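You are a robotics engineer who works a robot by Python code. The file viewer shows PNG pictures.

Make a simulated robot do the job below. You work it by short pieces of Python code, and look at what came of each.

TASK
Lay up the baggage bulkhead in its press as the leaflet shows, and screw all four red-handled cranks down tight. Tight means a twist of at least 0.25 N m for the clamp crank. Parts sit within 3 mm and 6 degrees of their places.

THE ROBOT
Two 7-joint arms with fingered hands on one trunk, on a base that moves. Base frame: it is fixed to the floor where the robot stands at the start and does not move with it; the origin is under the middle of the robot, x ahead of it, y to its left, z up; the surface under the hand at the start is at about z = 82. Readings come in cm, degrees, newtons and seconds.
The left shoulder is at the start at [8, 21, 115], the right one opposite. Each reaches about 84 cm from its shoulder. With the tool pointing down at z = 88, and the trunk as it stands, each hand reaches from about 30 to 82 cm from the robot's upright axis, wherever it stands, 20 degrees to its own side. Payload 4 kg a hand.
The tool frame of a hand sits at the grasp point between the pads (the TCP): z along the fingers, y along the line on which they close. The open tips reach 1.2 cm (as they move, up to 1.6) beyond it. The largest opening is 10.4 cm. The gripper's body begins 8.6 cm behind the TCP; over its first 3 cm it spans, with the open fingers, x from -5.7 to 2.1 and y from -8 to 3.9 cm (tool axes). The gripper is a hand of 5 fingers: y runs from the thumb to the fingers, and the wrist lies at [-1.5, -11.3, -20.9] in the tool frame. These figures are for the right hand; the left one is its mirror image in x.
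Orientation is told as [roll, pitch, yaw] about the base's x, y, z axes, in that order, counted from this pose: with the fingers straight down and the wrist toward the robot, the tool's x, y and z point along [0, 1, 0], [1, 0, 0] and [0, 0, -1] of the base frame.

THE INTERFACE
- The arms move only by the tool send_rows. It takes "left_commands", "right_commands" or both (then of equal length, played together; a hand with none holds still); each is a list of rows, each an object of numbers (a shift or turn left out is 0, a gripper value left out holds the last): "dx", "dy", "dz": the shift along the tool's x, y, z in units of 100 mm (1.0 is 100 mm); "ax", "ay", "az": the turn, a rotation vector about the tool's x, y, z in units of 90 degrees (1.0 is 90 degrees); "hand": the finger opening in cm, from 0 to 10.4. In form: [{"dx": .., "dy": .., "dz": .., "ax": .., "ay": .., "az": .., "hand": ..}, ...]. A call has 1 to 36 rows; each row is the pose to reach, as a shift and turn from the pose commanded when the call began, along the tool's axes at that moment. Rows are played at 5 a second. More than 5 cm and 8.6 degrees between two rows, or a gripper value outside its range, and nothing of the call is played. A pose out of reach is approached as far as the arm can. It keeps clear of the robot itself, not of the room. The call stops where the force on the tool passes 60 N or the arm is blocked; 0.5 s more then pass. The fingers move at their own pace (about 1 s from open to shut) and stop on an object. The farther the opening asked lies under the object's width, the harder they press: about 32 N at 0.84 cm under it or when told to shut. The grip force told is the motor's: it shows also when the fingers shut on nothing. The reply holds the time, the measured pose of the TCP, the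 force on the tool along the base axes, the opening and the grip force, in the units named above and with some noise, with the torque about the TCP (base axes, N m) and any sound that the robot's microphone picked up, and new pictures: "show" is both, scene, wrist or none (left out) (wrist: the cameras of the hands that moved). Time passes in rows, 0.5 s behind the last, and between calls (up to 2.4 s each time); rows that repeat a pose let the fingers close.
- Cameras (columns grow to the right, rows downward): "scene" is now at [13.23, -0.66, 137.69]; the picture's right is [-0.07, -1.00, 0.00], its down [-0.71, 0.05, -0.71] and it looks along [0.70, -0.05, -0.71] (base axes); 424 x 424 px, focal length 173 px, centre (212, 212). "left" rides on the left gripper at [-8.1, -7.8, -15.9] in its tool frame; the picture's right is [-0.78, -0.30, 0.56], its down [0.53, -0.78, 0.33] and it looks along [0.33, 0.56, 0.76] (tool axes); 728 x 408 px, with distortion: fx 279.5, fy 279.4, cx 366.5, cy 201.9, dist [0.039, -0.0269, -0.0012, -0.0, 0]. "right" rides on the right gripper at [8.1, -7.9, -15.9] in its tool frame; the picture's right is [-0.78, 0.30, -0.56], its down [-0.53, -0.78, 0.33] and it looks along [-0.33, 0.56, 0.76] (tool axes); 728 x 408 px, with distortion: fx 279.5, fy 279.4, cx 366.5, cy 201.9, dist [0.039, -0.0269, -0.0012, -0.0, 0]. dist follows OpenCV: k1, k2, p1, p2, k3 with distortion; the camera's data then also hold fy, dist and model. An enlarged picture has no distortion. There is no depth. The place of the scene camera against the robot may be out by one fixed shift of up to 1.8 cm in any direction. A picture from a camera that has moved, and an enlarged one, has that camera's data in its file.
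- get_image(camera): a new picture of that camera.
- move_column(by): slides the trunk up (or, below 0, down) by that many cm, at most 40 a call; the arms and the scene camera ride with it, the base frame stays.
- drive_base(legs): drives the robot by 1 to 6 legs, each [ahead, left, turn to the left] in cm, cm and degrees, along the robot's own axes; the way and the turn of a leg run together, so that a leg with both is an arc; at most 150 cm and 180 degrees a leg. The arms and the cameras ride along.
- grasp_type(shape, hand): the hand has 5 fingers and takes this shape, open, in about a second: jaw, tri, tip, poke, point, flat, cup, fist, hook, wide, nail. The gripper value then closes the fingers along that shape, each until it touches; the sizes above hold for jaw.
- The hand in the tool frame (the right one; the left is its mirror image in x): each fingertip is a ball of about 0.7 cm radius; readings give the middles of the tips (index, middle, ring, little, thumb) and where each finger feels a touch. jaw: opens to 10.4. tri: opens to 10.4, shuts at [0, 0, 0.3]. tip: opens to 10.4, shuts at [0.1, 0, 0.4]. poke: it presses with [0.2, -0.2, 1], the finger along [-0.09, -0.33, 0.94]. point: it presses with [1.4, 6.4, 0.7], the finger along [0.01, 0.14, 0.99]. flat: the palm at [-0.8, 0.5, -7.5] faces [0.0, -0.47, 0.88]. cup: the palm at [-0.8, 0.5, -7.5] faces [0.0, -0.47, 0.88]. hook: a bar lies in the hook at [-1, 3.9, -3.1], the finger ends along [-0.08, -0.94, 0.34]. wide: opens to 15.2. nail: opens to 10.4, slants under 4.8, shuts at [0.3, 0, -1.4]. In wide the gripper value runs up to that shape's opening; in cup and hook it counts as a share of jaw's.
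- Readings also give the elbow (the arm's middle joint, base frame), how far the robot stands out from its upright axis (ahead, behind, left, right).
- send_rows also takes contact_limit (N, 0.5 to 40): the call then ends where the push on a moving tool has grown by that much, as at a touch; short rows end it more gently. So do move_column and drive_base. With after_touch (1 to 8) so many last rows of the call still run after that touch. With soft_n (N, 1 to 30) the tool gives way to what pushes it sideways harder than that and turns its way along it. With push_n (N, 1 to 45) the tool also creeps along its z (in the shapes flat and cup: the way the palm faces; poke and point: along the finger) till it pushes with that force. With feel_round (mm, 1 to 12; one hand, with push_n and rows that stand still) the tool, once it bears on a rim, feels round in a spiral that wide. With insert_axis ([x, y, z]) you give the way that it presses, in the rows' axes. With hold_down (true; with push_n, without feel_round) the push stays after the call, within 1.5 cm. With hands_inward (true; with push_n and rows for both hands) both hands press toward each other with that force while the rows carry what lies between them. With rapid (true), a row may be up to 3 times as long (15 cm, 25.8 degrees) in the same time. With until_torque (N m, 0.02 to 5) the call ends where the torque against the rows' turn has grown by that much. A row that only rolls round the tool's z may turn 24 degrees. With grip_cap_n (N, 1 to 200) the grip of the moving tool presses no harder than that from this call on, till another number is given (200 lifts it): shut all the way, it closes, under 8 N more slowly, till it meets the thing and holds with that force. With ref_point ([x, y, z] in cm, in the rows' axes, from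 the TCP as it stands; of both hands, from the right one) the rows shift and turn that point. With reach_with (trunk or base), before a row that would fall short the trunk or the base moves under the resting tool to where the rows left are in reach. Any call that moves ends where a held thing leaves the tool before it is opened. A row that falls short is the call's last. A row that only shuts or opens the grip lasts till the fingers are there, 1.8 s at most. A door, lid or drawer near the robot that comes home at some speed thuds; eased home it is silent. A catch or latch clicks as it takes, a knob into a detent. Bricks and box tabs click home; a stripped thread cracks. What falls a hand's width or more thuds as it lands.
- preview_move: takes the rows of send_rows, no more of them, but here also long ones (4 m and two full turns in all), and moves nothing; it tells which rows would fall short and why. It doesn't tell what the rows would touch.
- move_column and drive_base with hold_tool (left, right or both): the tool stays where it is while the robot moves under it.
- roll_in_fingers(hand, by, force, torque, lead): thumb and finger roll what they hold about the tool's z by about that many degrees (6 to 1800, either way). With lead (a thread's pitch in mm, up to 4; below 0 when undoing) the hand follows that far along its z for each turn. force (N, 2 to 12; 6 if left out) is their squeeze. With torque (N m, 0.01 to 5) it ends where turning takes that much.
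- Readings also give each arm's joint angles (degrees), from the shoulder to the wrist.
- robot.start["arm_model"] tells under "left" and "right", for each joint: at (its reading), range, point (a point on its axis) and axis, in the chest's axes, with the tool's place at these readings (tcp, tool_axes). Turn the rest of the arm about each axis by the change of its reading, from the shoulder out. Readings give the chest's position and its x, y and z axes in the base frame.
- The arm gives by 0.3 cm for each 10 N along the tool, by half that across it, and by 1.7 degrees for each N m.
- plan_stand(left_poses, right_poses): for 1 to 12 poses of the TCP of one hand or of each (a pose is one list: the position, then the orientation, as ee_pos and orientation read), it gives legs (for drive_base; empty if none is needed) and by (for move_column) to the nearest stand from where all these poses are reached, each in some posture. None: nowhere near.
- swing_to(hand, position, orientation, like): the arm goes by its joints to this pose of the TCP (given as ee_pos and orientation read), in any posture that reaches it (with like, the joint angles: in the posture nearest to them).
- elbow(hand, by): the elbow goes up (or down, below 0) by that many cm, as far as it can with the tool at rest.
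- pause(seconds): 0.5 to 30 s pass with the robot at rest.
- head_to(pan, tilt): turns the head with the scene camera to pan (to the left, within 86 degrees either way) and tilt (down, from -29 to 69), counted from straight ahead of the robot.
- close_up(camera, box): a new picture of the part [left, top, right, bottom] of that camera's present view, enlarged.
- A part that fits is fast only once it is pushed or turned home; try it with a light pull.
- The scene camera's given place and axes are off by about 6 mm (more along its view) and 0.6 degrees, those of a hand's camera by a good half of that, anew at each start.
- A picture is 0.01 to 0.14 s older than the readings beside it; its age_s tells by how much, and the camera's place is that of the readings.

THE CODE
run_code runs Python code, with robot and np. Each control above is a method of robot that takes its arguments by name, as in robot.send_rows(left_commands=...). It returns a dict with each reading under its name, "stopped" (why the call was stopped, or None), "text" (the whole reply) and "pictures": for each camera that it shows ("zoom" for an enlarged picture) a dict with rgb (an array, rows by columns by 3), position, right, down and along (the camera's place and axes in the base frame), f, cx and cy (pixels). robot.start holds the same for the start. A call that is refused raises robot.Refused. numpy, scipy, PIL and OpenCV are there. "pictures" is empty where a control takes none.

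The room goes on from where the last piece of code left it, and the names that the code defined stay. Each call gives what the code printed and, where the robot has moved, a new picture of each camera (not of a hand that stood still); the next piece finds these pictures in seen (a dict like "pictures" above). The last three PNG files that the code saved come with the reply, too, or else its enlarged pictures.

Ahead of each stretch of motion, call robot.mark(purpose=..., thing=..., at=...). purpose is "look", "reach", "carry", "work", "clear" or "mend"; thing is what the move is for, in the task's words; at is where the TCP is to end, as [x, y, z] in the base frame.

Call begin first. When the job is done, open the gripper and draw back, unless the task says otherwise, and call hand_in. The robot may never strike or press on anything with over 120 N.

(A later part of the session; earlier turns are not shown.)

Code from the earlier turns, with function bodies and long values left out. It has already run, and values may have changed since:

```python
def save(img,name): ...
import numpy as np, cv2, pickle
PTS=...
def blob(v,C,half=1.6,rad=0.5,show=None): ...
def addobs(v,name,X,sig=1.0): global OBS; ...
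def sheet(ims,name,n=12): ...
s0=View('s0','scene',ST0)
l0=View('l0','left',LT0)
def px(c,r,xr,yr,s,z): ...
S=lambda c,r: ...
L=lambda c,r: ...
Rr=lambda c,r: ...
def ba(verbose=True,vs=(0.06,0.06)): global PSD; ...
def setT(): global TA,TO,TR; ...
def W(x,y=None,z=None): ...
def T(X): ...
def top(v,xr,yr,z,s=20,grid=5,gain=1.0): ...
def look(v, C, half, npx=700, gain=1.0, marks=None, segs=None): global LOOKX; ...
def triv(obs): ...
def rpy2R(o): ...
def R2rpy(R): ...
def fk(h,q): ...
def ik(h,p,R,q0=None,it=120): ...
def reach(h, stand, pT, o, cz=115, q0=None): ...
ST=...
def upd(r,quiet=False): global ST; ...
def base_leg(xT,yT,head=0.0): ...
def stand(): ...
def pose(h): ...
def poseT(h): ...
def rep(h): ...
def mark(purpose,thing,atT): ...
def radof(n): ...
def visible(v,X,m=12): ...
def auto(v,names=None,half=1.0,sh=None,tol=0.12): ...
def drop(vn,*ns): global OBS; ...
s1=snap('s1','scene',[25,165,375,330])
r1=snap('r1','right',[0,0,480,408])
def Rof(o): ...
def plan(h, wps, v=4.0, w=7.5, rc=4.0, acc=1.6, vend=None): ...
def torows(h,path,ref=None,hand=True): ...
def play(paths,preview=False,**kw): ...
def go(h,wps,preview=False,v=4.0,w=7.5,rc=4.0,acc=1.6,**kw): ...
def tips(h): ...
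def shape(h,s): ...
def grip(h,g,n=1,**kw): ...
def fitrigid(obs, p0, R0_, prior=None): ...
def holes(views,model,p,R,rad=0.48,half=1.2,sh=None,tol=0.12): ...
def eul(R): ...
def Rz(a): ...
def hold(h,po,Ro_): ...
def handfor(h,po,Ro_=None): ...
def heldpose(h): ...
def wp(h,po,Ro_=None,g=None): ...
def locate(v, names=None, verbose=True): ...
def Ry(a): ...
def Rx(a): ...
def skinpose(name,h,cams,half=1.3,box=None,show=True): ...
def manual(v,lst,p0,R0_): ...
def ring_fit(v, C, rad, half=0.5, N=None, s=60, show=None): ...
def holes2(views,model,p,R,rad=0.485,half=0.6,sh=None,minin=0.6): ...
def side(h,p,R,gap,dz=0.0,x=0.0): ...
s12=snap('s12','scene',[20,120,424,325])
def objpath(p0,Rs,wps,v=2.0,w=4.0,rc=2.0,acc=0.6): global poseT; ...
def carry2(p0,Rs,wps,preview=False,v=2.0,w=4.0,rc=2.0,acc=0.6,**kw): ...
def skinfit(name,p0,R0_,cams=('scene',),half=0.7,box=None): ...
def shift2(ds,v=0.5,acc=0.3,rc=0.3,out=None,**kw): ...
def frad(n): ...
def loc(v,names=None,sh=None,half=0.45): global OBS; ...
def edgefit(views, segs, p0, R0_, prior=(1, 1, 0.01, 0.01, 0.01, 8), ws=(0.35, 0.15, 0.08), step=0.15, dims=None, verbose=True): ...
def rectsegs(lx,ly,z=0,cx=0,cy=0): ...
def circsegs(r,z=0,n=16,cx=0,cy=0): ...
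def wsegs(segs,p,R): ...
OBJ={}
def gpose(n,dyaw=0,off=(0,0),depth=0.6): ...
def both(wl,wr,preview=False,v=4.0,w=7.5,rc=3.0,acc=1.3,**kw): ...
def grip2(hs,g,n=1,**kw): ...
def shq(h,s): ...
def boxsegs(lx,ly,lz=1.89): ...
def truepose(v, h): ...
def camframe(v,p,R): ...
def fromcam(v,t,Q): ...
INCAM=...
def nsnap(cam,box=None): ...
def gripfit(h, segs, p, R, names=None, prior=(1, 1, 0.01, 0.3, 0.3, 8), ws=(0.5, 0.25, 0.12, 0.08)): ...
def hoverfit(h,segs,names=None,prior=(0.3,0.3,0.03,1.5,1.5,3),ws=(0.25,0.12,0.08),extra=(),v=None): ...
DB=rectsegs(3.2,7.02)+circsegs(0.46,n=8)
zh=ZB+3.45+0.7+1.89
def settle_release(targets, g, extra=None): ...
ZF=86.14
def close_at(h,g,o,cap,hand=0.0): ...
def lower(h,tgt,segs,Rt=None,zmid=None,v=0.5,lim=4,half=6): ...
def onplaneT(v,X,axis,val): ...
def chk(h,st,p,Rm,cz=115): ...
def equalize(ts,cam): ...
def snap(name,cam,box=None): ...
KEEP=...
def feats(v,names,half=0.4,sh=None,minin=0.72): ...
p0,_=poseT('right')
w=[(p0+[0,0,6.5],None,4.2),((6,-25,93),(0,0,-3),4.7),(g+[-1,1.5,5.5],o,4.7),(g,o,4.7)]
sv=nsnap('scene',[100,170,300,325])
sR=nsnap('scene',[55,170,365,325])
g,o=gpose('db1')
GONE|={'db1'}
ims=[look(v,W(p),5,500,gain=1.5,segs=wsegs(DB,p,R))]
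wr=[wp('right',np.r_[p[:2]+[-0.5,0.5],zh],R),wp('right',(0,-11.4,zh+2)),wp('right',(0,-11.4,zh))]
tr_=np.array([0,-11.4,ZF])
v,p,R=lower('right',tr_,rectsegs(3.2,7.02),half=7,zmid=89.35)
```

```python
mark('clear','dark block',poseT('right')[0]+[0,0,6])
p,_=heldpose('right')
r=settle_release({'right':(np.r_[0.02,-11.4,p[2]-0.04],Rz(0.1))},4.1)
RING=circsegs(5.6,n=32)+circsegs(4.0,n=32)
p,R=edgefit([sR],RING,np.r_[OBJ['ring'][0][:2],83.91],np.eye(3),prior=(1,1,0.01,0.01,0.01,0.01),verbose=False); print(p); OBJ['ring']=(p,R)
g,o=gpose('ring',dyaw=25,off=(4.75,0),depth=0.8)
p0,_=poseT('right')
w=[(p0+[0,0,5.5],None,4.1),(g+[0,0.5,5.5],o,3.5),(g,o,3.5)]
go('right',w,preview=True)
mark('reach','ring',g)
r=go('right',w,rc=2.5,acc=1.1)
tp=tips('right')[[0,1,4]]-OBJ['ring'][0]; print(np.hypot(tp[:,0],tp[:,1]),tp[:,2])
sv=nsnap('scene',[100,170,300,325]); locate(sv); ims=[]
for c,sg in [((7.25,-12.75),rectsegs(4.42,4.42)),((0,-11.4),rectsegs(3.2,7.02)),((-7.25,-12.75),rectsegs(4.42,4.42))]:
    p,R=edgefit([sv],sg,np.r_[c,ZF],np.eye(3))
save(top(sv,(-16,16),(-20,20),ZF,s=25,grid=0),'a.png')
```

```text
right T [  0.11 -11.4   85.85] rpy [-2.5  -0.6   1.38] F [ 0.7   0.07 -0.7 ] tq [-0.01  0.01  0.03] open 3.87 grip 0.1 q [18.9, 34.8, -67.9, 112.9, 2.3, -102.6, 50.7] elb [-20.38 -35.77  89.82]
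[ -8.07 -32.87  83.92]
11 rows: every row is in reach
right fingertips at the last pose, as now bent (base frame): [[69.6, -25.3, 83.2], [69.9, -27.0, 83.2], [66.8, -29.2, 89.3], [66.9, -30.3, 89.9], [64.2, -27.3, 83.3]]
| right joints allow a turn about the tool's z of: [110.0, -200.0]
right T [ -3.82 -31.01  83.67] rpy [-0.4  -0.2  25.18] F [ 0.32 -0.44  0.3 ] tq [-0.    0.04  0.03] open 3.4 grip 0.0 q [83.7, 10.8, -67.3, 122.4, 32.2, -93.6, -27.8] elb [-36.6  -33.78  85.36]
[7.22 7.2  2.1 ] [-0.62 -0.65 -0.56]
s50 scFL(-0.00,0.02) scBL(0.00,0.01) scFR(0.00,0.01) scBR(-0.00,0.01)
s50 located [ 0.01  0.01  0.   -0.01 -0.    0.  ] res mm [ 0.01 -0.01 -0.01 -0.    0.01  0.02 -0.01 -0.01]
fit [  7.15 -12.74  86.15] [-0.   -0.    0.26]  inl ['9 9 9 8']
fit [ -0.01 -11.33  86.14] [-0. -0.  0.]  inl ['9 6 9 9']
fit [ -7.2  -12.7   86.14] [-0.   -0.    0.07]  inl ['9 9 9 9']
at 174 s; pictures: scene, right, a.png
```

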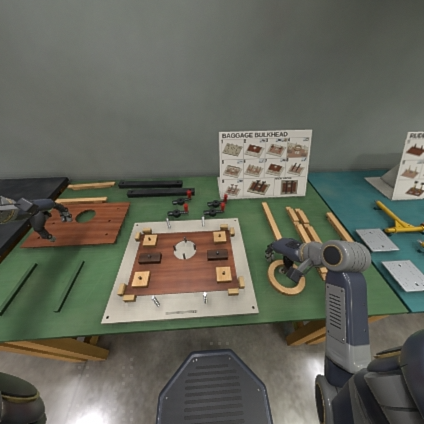

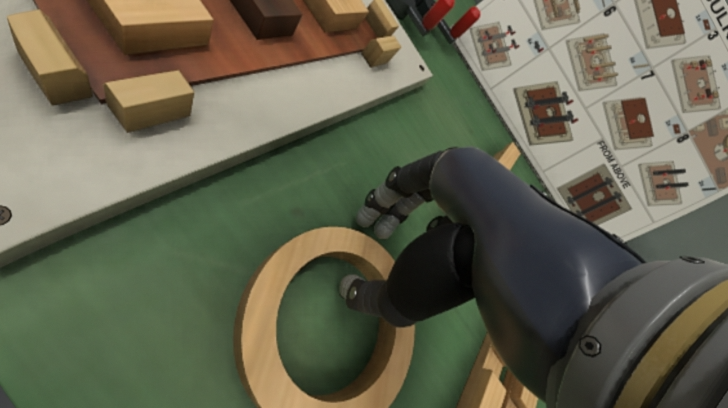

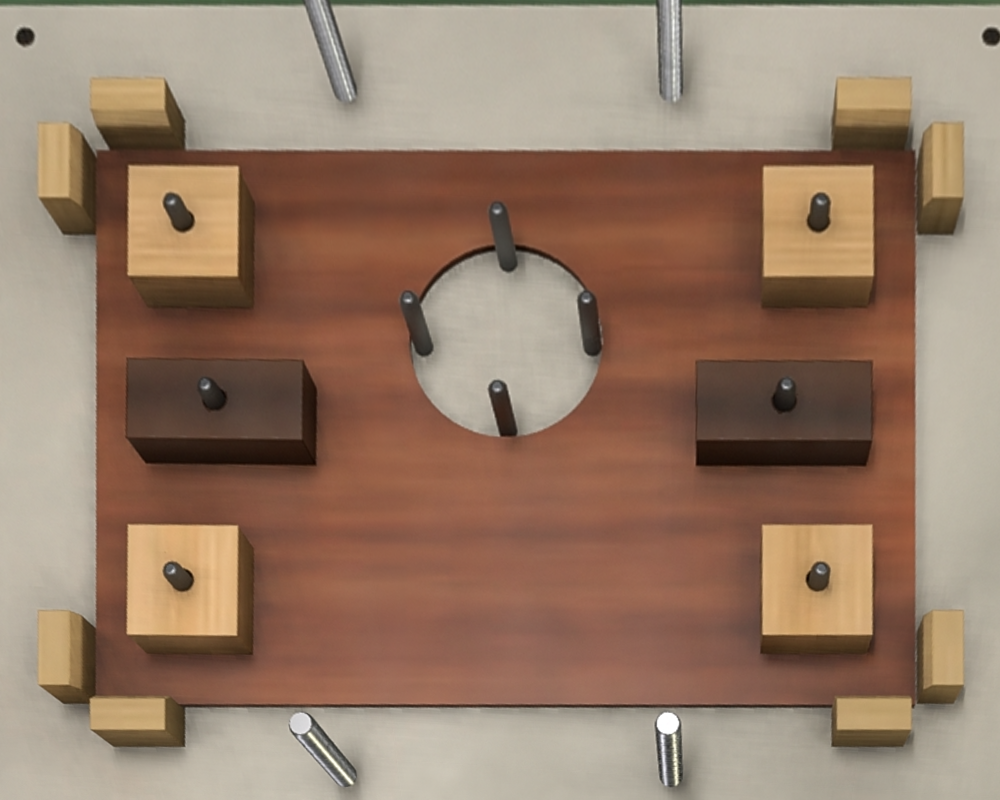

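```python
mark('carry','ring',(7,3.4,86))
g,o=gpose('ring',dyaw=25,off=(4.85,0),depth=0.85)
close_at('right',g,o,12)
v=nsnap('right'); loc(v)
p,R=edgefit([v],RING,OBJ['ring'][0],Rz(0),prior=(1,1,0.05,1,1,0.01),ws=(0.5,0.25,0.12,0.08),verbose=False); print(p,eul(R)); INCAM['right']=camframe(v,p,R); hold('right',p,R)
wr=[wp('right',np.r_[p[:2],91],R),wp('right',(3.6,0,92.3),Rz(20)),wp('right',(3.6,0,90.6),Rz(20))]
go('right',wr,preview=True)
r=go('right',wr,rc=2.5,acc=0.9,v=3.5)
def ringfit(extra=True):
    v=nsnap('right'); loc(v); vs=[v]
    if extra: sv=nsnap('scene',[140,205,240,290]); vs.append(sv)
    p0,R0_=fromcam(v,*INCAM['right'])
    p,R=edgefit(vs,RING,p0,R0_,prior=(0.6,0.6,0.6,6,6,0.01),ws=(0.7,0.4,0.2,0.1),verbose=False); print('ring',p,eul(R),'slip',p-p0); INCAM['right']=camframe(v,p,R); hold('right',p,R)
    sheet([look(u,W(p),8,600,gain=1.2,segs=wsegs(RING,p,R)) for u in vs],'a.png'); return p,R
p,R=ringfit()
```

```text
right T [ -3.58 -30.78  83.47] rpy [ 0.3   0.   24.88] F [-0.31 -0.8   0.7 ] tq [ 0.02 -0.   -0.03] open 0.76 grip 11.7 q [82.9, 11.5, -67.1, 121.5, 32.7, -93.2, -26.8] elb [-36.24 -34.04  85.77]
  tips [[0.91, 1.04, 0.49], [-0.9, 1.03, 0.4], [-0.03, -1.51, 0.36]] touch [[0.78, 0.52, 0.48], [-0.78, 0.51, 0.39], None, None, [0.0, -0.93, 0.41]]
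r51 loc [-0.05  0.04  0.03  0.02  0.02  0.01] scBR:0.1
[ -8.12 -33.07  83.9 ] [0.04 0.06 0.  ]
15 rows: every row is in reach
right fingertips at the last pose, as now bent (base frame): [[86.5, 5.6, 89.5], [87.4, 4.0, 89.6], [86.7, 1.8, 95.7], [87.2, 0.8, 96.3], [84.8, 3.5, 89.7]]
| right joints allow a turn about the tool's z of: [130.0, -100.0]
right T [ 7.01  3.9  89.89] rpy [-0.1   0.2  44.48] F [ 0.12 -0.07  0.6 ] tq [ 0.   -0.01 -0.01] open 0.61 grip 12.2 q [0.0, 57.5, -56.6, 82.9, 38.0, -78.1, 18.4] elb [-10.68 -30.5   97.9 ]
r52 loc [-0.    0.04 -0.1   0.09  0.04 -0.08] scBL:0.2 B1:0.4 B2:0.2 B3:0.1 ck1:0.2 ck3:0.3 br1a:0.3 br2a:0.4 pBL:0.9 pML:3.3 pFL:1.0 qL:2.3 sBR:0.2
ring [ 3.66  0.05 90.26] [-1.44 -1.83 19.51] slip [ 0.1  -0.12 -0.12]
at 179 s; pictures: scene, right, a.png
```

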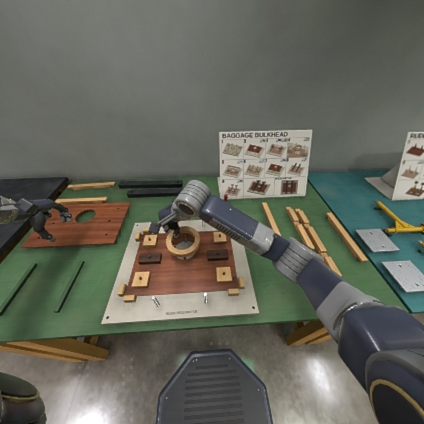

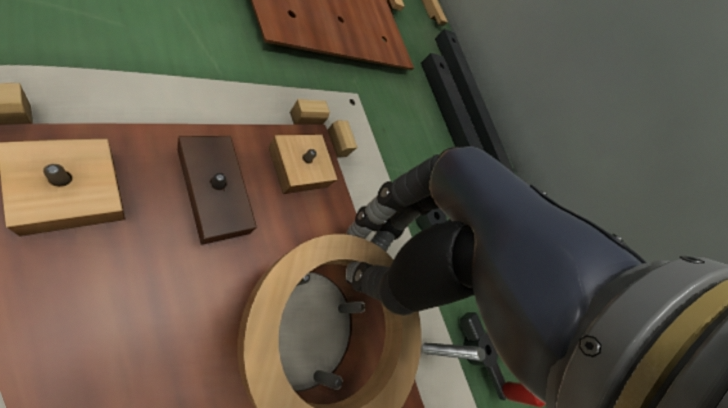

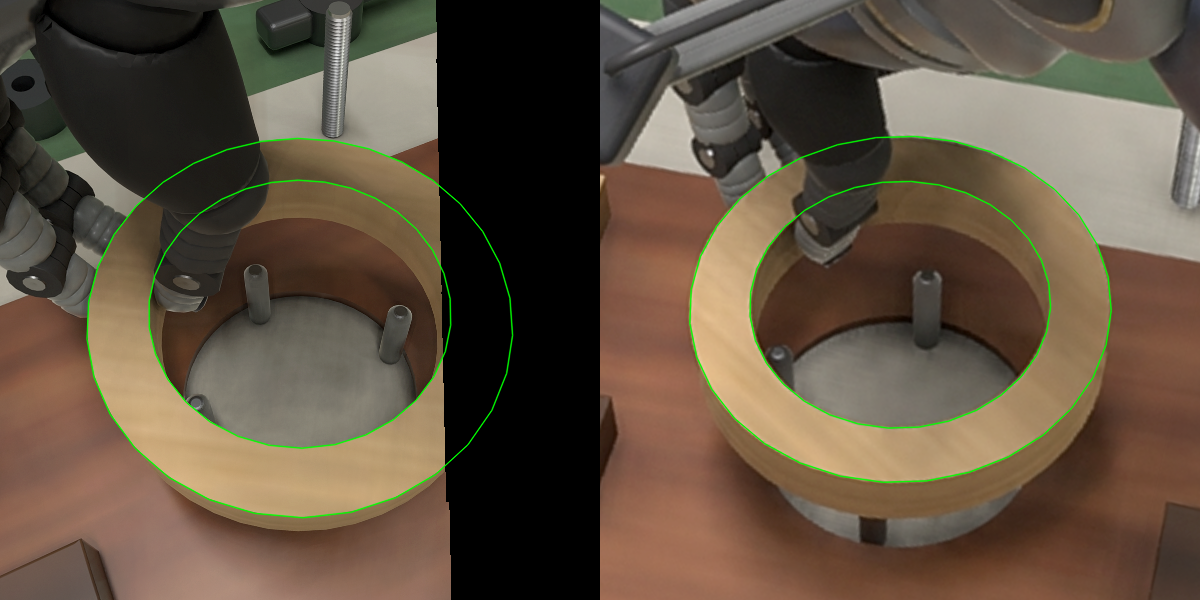

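```python
tr_=np.array([3.6,0,ZF]); Rt=Rz(19.5)
mark('carry','ring',handfor('right',tr_,Rt)[0])
r=go('right',[wp('right',(3.6,0,89.3),Rt),wp('right',tr_,Rt)],v=0.5,acc=0.3,rc=0.3,contact_limit=4)
p,R=ringfit()
```

```text
| right joints allow a turn about the tool's z of: [130.0, -90.0]
right T [ 6.81  3.89 85.74] rpy [ 2.2   1.2  44.68] F [0.17 0.15 0.5 ] tq [ 0.01 -0.02  0.01] open 0.68 grip 12.0 q [1.3, 53.4, -58.7, 80.1, 38.1, -72.8, 16.7] elb [-11.65 -30.95  96.35]
r54 loc [-0.09 -0.01  0.05  0.08  0.04 -0.  ] scBL:0.1 B3:0.4 br2b:0.2 pBL:0.4 qL:0.5 qR:0.7
ring [ 3.51  0.08 86.17] [-0.    0.06 19.69] slip [-0.07  0.06  0.04]
at 182 s; pictures: scene, right, a.png
```

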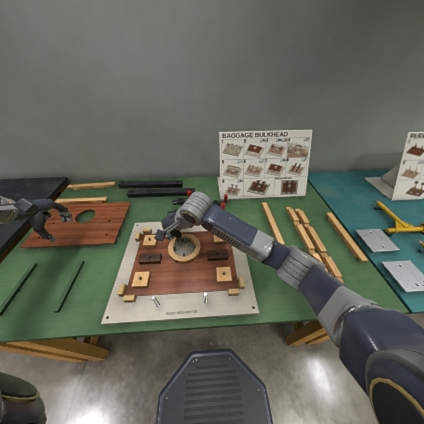

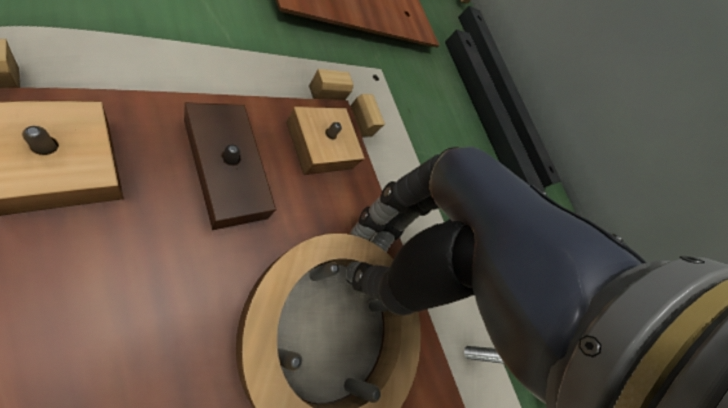

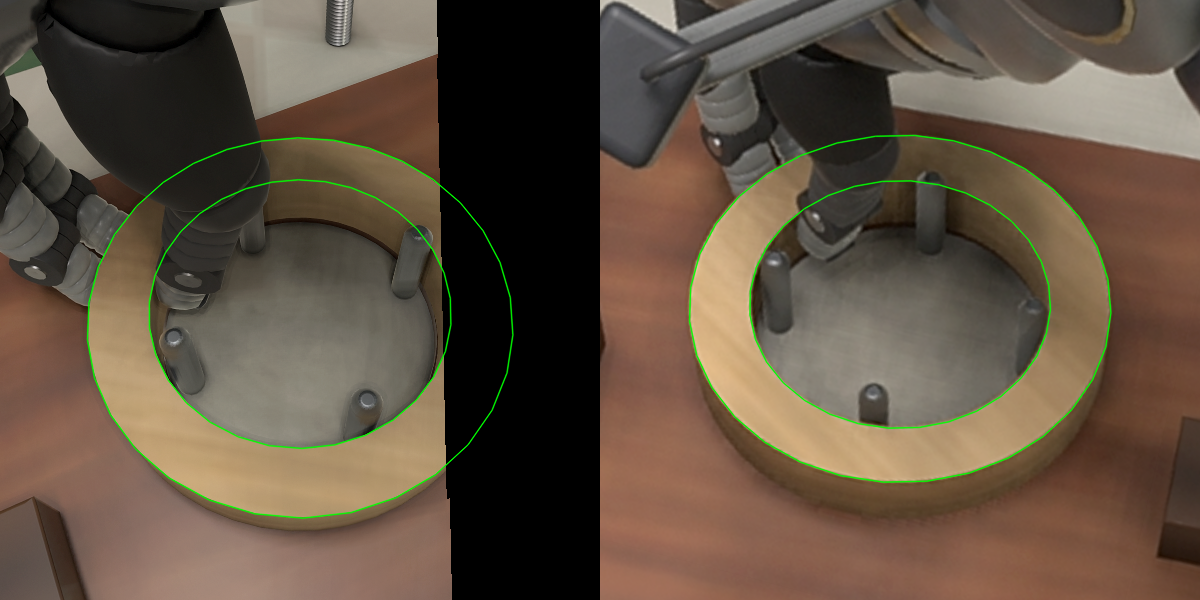

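```python
def railsegs(d=(2.0,5.72,7.88,14.92,17.0,0.95),ends=True):
    w,a,b,c,L,dz=d; s=rectsegs(w,2*a)+rectsegs(w,c-b,cy=(b+c)/2)+rectsegs(w,c-b,cy=-(b+c)/2)
    if ends:
        for sg in (1,-1): s+=[((w/2,sg*L,-dz),(-w/2,sg*L,-dz))]
    return s
ims=[]
for n,c in (('rail1',(7.0,-45.75)),('rail2',(5.55,-49.5))):
    p,R,dd=edgefit([sR,s12,r1],railsegs,np.r_[c,83.91],Rz(90),dims=(2.0,5.72,7.88,14.92,17.0,0.95),prior=(1,1,0.01,0.01,0.01,2)); OBJ[n]=(p,R)
    ims.append(look(sR,W(p),(14,14),700,segs=wsegs(railsegs(dd),p,R)))
sheet(ims,'a.png'); ims=[]
for n,c,yaw,vs in (('bat1',(15.4,-35.3),0.5,[sR,s1,r1]),('bat2',(7.1,-61.6),0,[sR,s12]),('bat3',(34.6,50.6),90,[sR,s1,l0]),('bat4',(46.3,51.3),92.5,[sR,s0,s1])):
    p,R,dd=edgefit(vs,lambda d:rectsegs(*d),np.r_[c,83.91],Rz(yaw),dims=(23,2.0),prior=(1,1,0.01,0.01,0.01,3),ws=(0.6,0.35,0.15,0.08)); OBJ[n]=(p,R)
    ims.append(look(sR,W(p),(13,9),600,segs=wsegs(rectsegs(*dd),p,R)))
sheet(ims,'b.png',2)
```

```text
fit [  7.02 -45.84  83.89] [-0.    0.   90.05] [ 2.07  5.87  7.71 15.13 16.93  0.65] inl ['9 5 9 2 9 6 8 6 9 5 9 3 8 7', '9 4 9 1 9 6 8 1 9 5 9 3 8 8', '8 4 8 0 0 0 0 0 3 3 4 4 0 3']
fit [  5.78 -49.59  83.89] [-0.  0. 90.] [ 2.05  5.68  7.91 14.89 17.02  0.92] inl ['9 6 9 9 9 6 9 9 9 3 9 8 9 9', '9 4 9 9 9 8 9 9 9 4 9 9 9 9', '7 9 7 0 0 0 0 0 4 1 5 8 0 5']
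fit [ 15.36 -35.41  83.91] [-0.   -0.    0.85] [23.03  2.04] inl ['6 9 9 9', '8 9 9 9', '9 7 9 8']
fit [  7.13 -61.65  83.91] [-0.    0.    0.16] [23.08  2.1 ] inl ['8 7 0 7', '6 9 9 9']
fit [34.35 50.65 83.9 ] [-0.    0.   90.07] [23.09  2.11] inl ['6 9 9 9', '9 9 9 9', '9 9 9 9']
fit [46.33 50.91 83.91] [-0.   -0.   93.31] [23.12  2.16] inl ['9 8 9 9', '1 5 5 7', '8 8 9 8']
at 182 s; pictures: a.png, b.png
```

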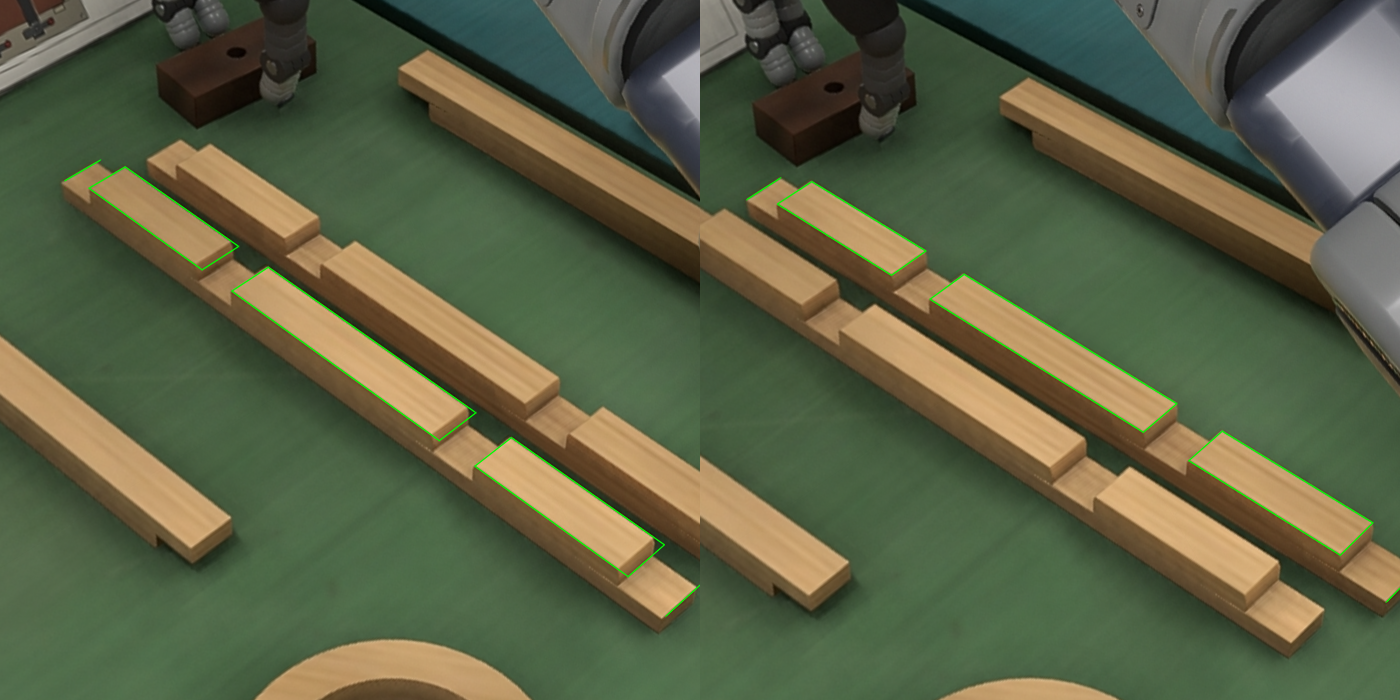

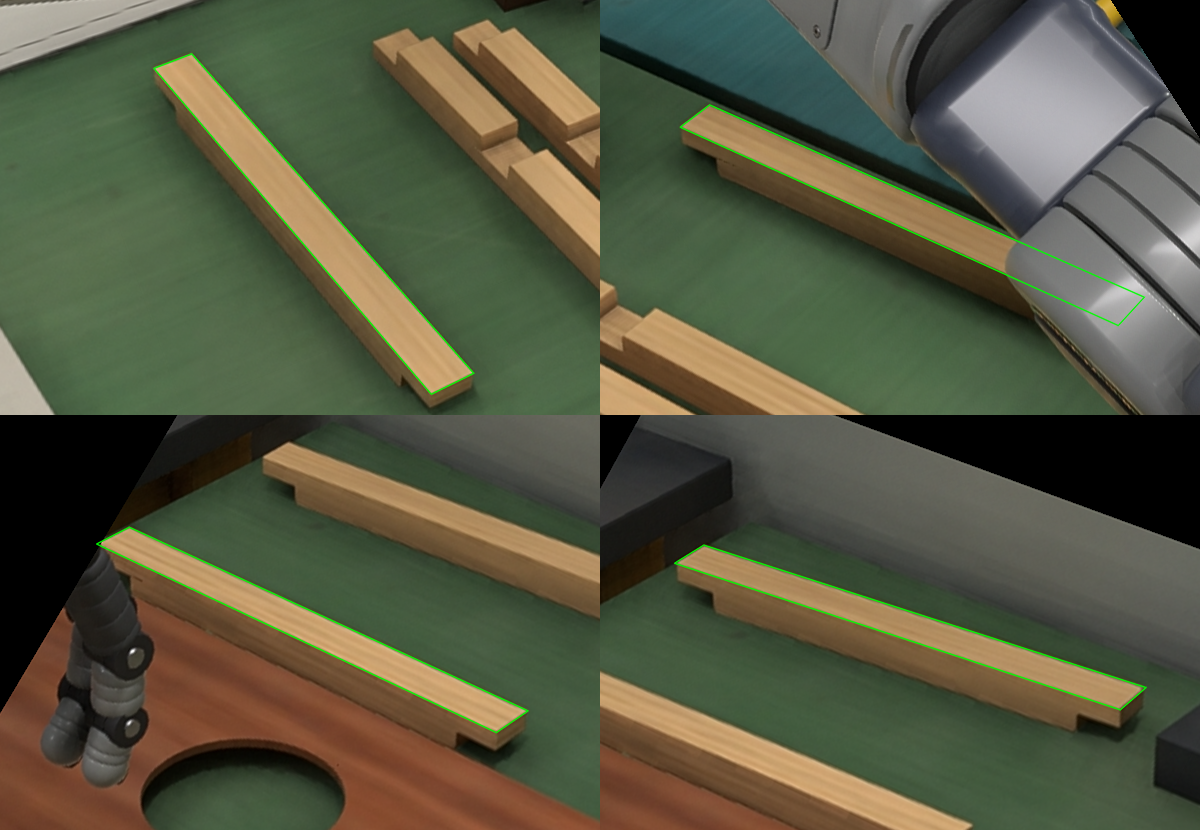

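```python
RAIL=railsegs((2.02,5.7,7.9,14.9,17.0,0.95)); BAT=rectsegs(23.02,2.02)
for n,c in (('rail1',(7.25,-45.84)),('rail2',(5.78,-49.59))):
    OBJ[n]=edgefit([sR,s12],RAIL,np.r_[c,83.91],Rz(90),prior=(1,1,0.01,0.01,0.01,2),ws=(0.12,0.08))
mark('clear','ring',poseT('right')[0]+[0,0,6])
p,R=heldpose('right')
r=settle_release({'right':(np.r_[3.56,0.0,p[2]-0.02],R)},2.6)
p0,_=poseT('right')
g=np.r_[OBJ['rail1'][0][0],-45.76,83.91-0.55+0.36]
w=[(p0+[0,0,6],None,2.6),((7,-25,92.5),(0,0,72),2.5),(g+[0,0,5],(0,0,90),2.5),(g+[0,0,2.2],(0,0,90),2.5)]
go('right',w,preview=True)
mark('reach','rail',g)
r=go('right',w,rc=2.5,acc=1.1)
v=nsnap('right'); sv=nsnap('scene',[100,170,370,325]); loc(sv)
p,R=edgefit([sv],RING,np.array([3.6,0,ZF]),np.eye(3),prior=(1,1,0.01,0.01,0.01,0.01),verbose=False); print('ring',p)
loc(v); p,R=edgefit([v],RAIL,*OBJ['rail1'],prior=(0.3,0.3,0.01,0.01,0.01,0.5),ws=(0.3,0.15,0.08)); print('seen - true',p-OBJ['rail1'][0])
print(tips('right')[[0,1,4]])
save(look(v,W(p),9,800,gain=1.2,segs=wsegs(RAIL,p,R),marks=W(tips('right')[[0,1,4]])),'a.png')
```

```text
fit [  7.22 -45.81  83.93] [-0.    0.01 90.05]  inl ['9 3 0 8 9 5 3 9 9 6 2 9 9 8', '9 4 9 9 8 5 9 8 0 6 9 8 9 9']
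fit [  5.78 -49.57  83.91] [-0.01  0.01 90.01]  inl ['9 4 9 9 9 6 9 8 9 5 9 9 9 7', '8 5 9 9 9 5 9 9 3 4 9 8 9 9']
right T [ 7.01  3.74 85.81] rpy [ 2.2   1.2  44.58] F [ 0.19 -0.78 -0.9 ] tq [0.01 0.01 0.  ] open 2.73 grip 0.1 q [1.5, 53.4, -58.6, 80.1, 38.2, -72.8, 16.5] elb [-11.89 -30.62  96.51]
18 rows: every row is in reach
right fingertips at the last pose, as now bent (base frame): [[74.0, -41.7, 85.4], [75.7, -42.2, 85.3], [76.6, -45.1, 91.5], [77.7, -45.5, 92.1], [73.9, -45.9, 85.5]]
| right joints allow a turn about the tool's z of: [290.0, -70.0]
right T [  7.48 -45.78  85.77] rpy [ 0.2  -0.2  90.08] F [-0.24  0.97  0.2 ] tq [ 0.   -0.02  0.  ] open 2.63 grip 0.0 q [50.7, 64.4, -48.3, 47.8, 80.2, -107.2, -98.1] elb [-19.75 -50.15 100.78]
s57 loc [-0.   -0.01 -0.01 -0.   -0.    0.02] scFL:0.3 scFR:0.2 B2:0.6 ck2:0.3 ck3:0.4 br2b:0.2 sBL:1.1 sBR:1.1 sFL:0.2 sFR:0.2
ring [ 3.54  0.01 86.15]
r56 loc [-0.08  0.16 -0.01  0.07 -0.04 -0.  ] ck1:0.0 ck2:0.6 ck3:0.2 ck4:0.1 br1b:0.2 br2b:0.5
fit [  7.21 -45.87  83.93] [ 0.    0.01 90.04]  inl ['8 3 6 9 9 9 9 9 6 3 8 5 9 9']
seen - true [-0.01 -0.06  0.01]
[[  6.51 -43.77  85.35]
 [  8.39 -43.88  85.29]
 [  7.44 -47.78  85.47]]
at 188 s; pictures: scene, right, a.png
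```

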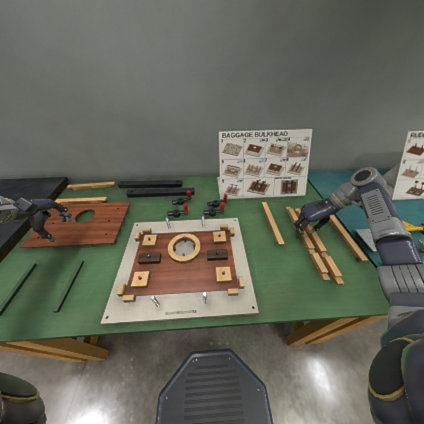

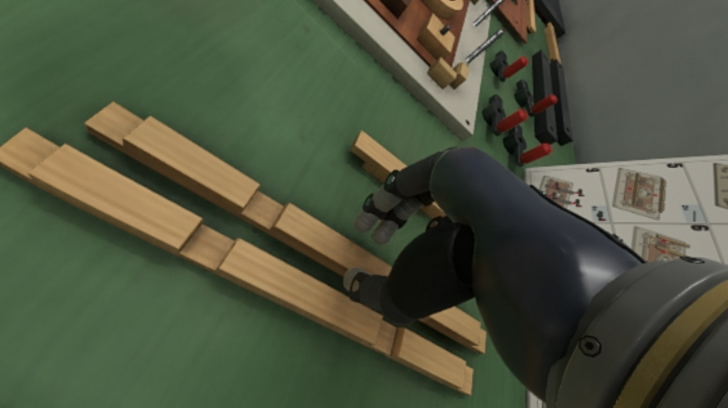

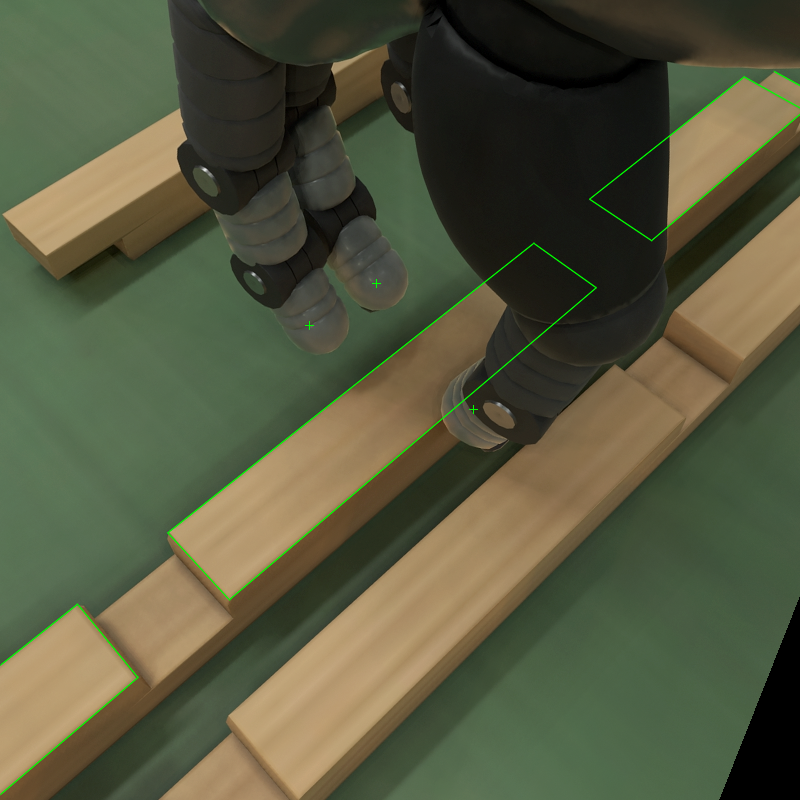

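```python
tp,tR=truepose(v,'right'); p0,_=poseT('right'); print(tp-p0)
g=np.array([7.22,-45.81+0.15,83.72])-(tp-p0)-[0,0.06,0]
mark('reach','rail',g)
r=go('right',[(g,(0,0,90),None)],v=0.5,acc=0.4,contact_limit=5)
mark('carry','rail',(-10.5,0,86))
r=grip2(['right'],0,n=2,grip_cap_n=12)
v=nsnap('right'); loc(v)
p,R=edgefit([v],RAIL,*OBJ['rail1'],prior=(0.5,0.5,0.03,0.3,1,2),ws=(0.5,0.25,0.12,0.08)); INCAM['right']=camframe(v,p,R); hold('right',p,R)
p2,R2=edgefit([v],RAIL,*OBJ['rail2'],prior=(0.5,0.5,0.01,0.01,0.01,2),ws=(0.5,0.25,0.12,0.08))
save(look(v,W(p),9,800,gain=1.2,segs=wsegs(RAIL,p,R)),'a.png')
```

```text
[ 0.05 -0.17 -0.08]
| right joints allow a turn about the tool's z of: [180.0, -70.0]
right T [  7.18 -45.49  83.78] rpy [-0.3   0.2  90.08] F [-0.17 -0.97  0.5 ] tq [-0.02 -0.01 -0.02] open 2.63 grip 0.1 q [51.2, 62.0, -49.0, 48.8, 78.7, -105.4, -99.1] elb [-20.01 -49.81  99.44]
right T [  7.18 -45.51  83.76] rpy [-0.3   0.2  90.08] F [-0.17 -0.15  0.3 ] tq [-0.03  0.03 -0.01] open 1.78 grip 11.6 q [51.2, 62.0, -49.0, 48.8, 78.7, -105.4, -99.2] elb [-20.01 -49.81  99.44]
  tips [[0.95, 1.38, 0.36], [-0.86, 1.43, 0.31], [-0.05, -1.61, 0.21]] touch [[0.92, 0.9, 0.35], [-0.9, 0.93, 0.31], None, None, [-0.03, -1.08, 0.25]]
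r58 loc [ 0.08  0.07  0.04 -0.06 -0.01  0.11] scBR:0.4 ck2:0.2 ck3:0.1 ck4:0.2 br1b:0.5 br2b:0.4
fit [  7.2  -45.66  83.87] [ 0.49  0.15 90.02]  inl ['7 6 7 9 9 8 9 9 6 2 8 4 9 1']
fit [  5.75 -49.66  83.93] [-0.02  0.01 90.01]  inl ['8 3 9 9 9 9 9 9 9 8 9 6 3 9']
at 191 s; pictures: scene, right, a.png
```

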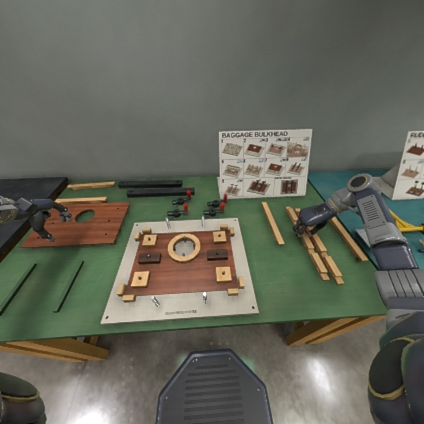

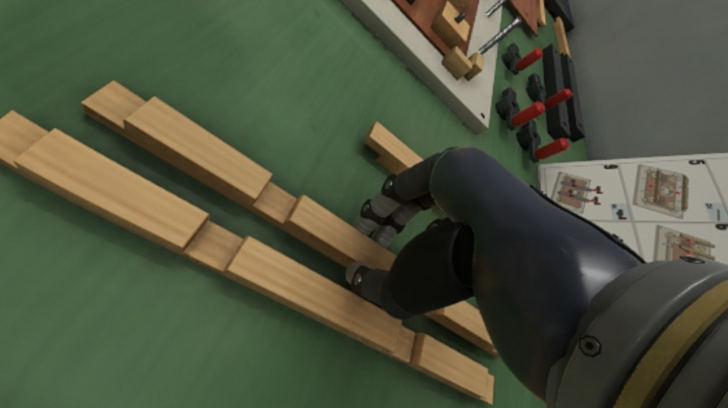

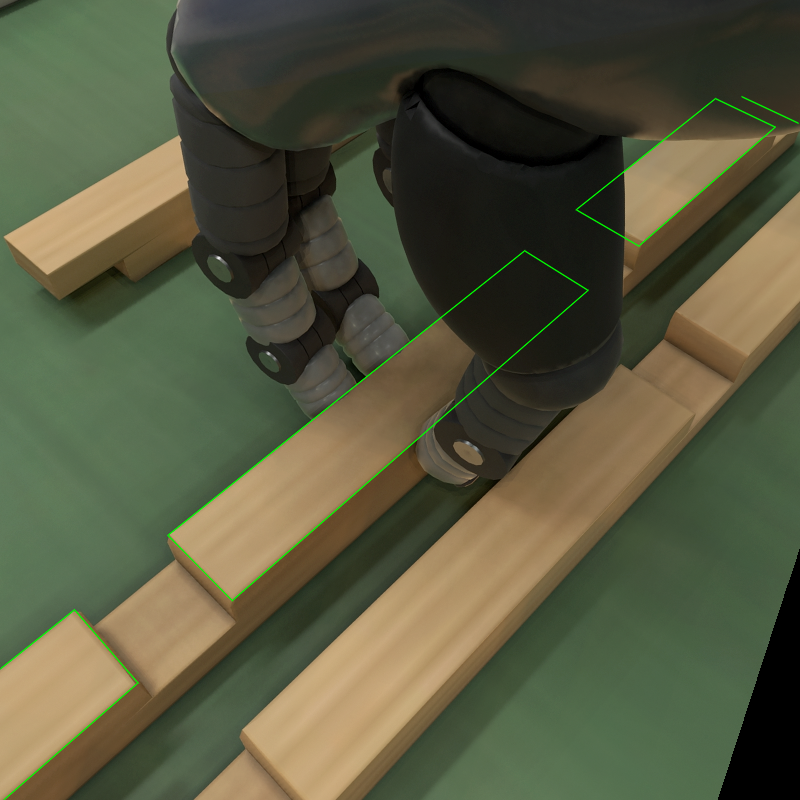

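```python
wr=[wp('right',np.r_[p[:2],92.0],R),wp('right',(-10.65,0,94.0)),wp('right',(-10.65,0,89.2))]
go('right',wr,preview=True,w=6.5)
r=go('right',wr,rc=1.8,acc=0.8,v=3.5,w=6.5)
def barfit(h,segs,box=[110,190,270,310],prior=(0.4,0.4,0.4,4,4,4),ws=(0.8,0.4,0.2,0.1,0.07),half=(20,9),gain=1.2,usescene=True):
    v=nsnap(h); loc(v); vs=[v]
    if usescene: sv=nsnap('scene',box); locate(sv,verbose=False); vs.append(sv)
    p0,R0_=fromcam(v,*INCAM[h])
    p,R=edgefit(vs,segs,p0,R0_,prior=prior,ws=ws); print('   slip',p-p0,eul(R@R0_.T)); INCAM[h]=camframe(v,p,R); hold(h,p,R)
    sheet([look(u,W(p),half,1100,gain=gain,segs=wsegs(segs,p,R)) for u in vs],'a.png',1); return p,R,vs
p,R,vs=barfit('right',RAIL,box=[95,210,270,330])
```

```text
21 rows: every row is in reach
right fingertips at the last pose, as now bent (base frame): [[69.6, 5.4, 88.8], [69.1, 3.6, 88.9], [66.7, 2.7, 95.1], [66.4, 1.6, 95.9], [66.4, 5.2, 89.0]]
| right joints allow a turn about the tool's z of: [70.0, -260.0]
right T [-10.7   -0.02  89.19] rpy [-0.7   0.3   0.48] F [ 0.15 -0.17 -0.8 ] tq [-0.    0.02 -0.01] open 1.55 grip 12.1 q [-7.8, 83.9, -96.5, 111.5, 49.6, -104.4, 116.1] elb [ -5.57 -26.55 112.06]
r59 loc [-0.05  0.13  0.05 -0.04 -0.03 -0.  ] ck1:0.1 ck2:0.2 ck4:0.4 pBL:0.6 pML:0.8 pFL:1.2 qF:0.2 qB:0.1 qR:0.3 sBL:0.1 sBR:0.1 sFL:0.2 sFR:0.3
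s60 scFL(-0.00,0.01) scBL(-0.00,0.00) scFR(-0.00,0.01) scBR(0.00,0.01)
fit [-10.59  -0.09  88.85] [-0.17 -0.43 -0.13]  inl ['7 5 6 2 5 8 9 9 5 3 8 3 6 3', '0 0 1 1 2 0 2 8 0 1 3 0 1 0']
   slip [ 0.1   0.01 -0.33] [-0.12 -0.6  -0.5 ]
at 197 s; pictures: scene, right, a.png
```

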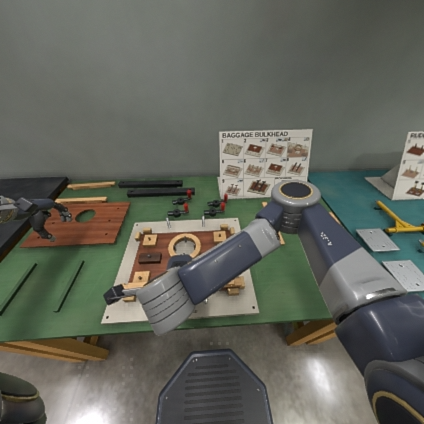

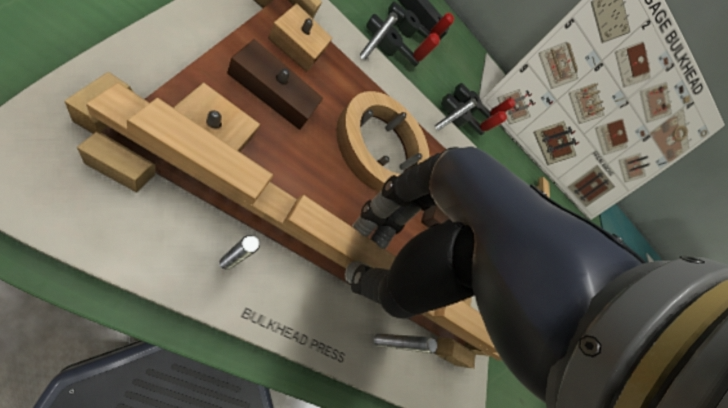

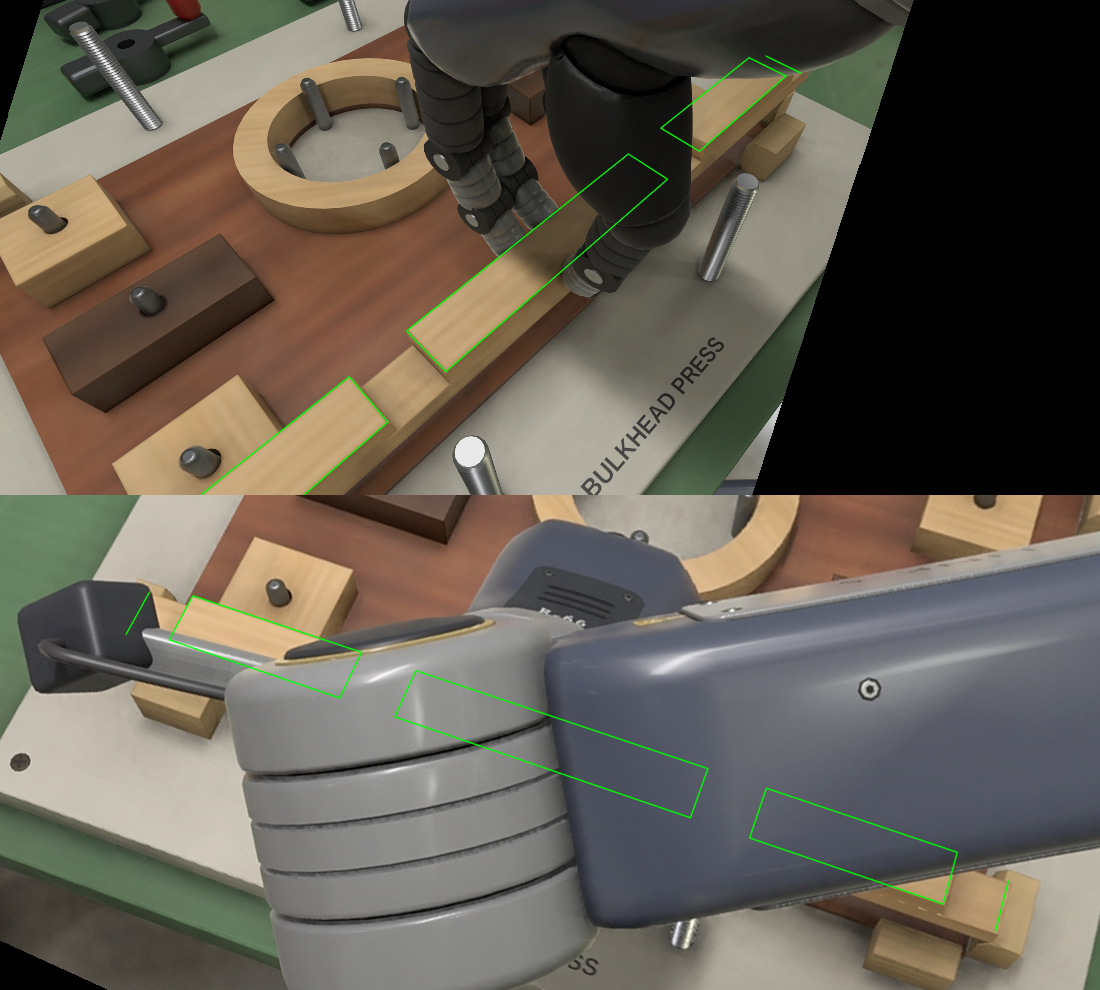

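```python
print(ST['right_fingertips'],ST['right_touch'])
v=vs[0]; sv=vs[1]
RAILF=RAIL+[((-1.01,17,-1.89),(-1.01,3,-1.89)),((-1.01,-17,-1.89),(-1.01,-8,-1.89)),((-1.01,17,-.95),(-1.01,14.9,-.95)),((1.01,17,-.95),(1.01,14.9,-.95)),((-1.01,-17,-.95),(-1.01,-14.9,-.95)),((1.01,-17,-.95),(1.01,-14.9,-.95))]
lv=nsnap('left',[500,150,728,408])
for z in (88.85,89.2):
    p1,R1=edgefit([v],RAILF,np.array([-10.65,-0.1,z]),np.eye(3),prior=(0.4,0.4,0.4,3,3,3),ws=(0.3,0.15,0.1,0.07))
sheet([look(v,W(-10.6,12,88.5),(7,5),750,gain=1.2,segs=wsegs(RAILF,p,R)),look(v,W(-10.6,0,88.5),(7,5),750,gain=1.2,segs=wsegs(RAILF,p,R)),look(v,W(-10.6,-12,88.5),(7,5),750,gain=1.2,segs=wsegs(RAILF,p,R)),look(sv,W(-10.6,-14,88.5),(7,5),750,gain=1.2,segs=wsegs(RAILF,p,R))],'a.png',2)
```

```text
[[0.81, 1.45, 0.37], [-0.9, 1.41, 0.39], [-2.52, -0.47, -6.55], [-3.72, -0.56, -7.03], [0.15, -1.59, 0.34]] [[0.87, 0.96, 0.39], [-0.76, 0.88, 0.35], None, None, [0.05, -1.08, 0.27]]
fit [-10.59  -0.09  88.84] [-0.16  1.24 -0.16]  inl ['2 5 6 3 9 8 9 9 3 4 8 5 7 3 9 9 9 7 9 6']
fit [-10.64  -0.1   88.95] [-0.49  1.11 -0.31]  inl ['6 6 7 7 6 8 9 9 5 5 9 6 7 5 9 9 9 6 8 4']
at 197 s; pictures: a.png
```

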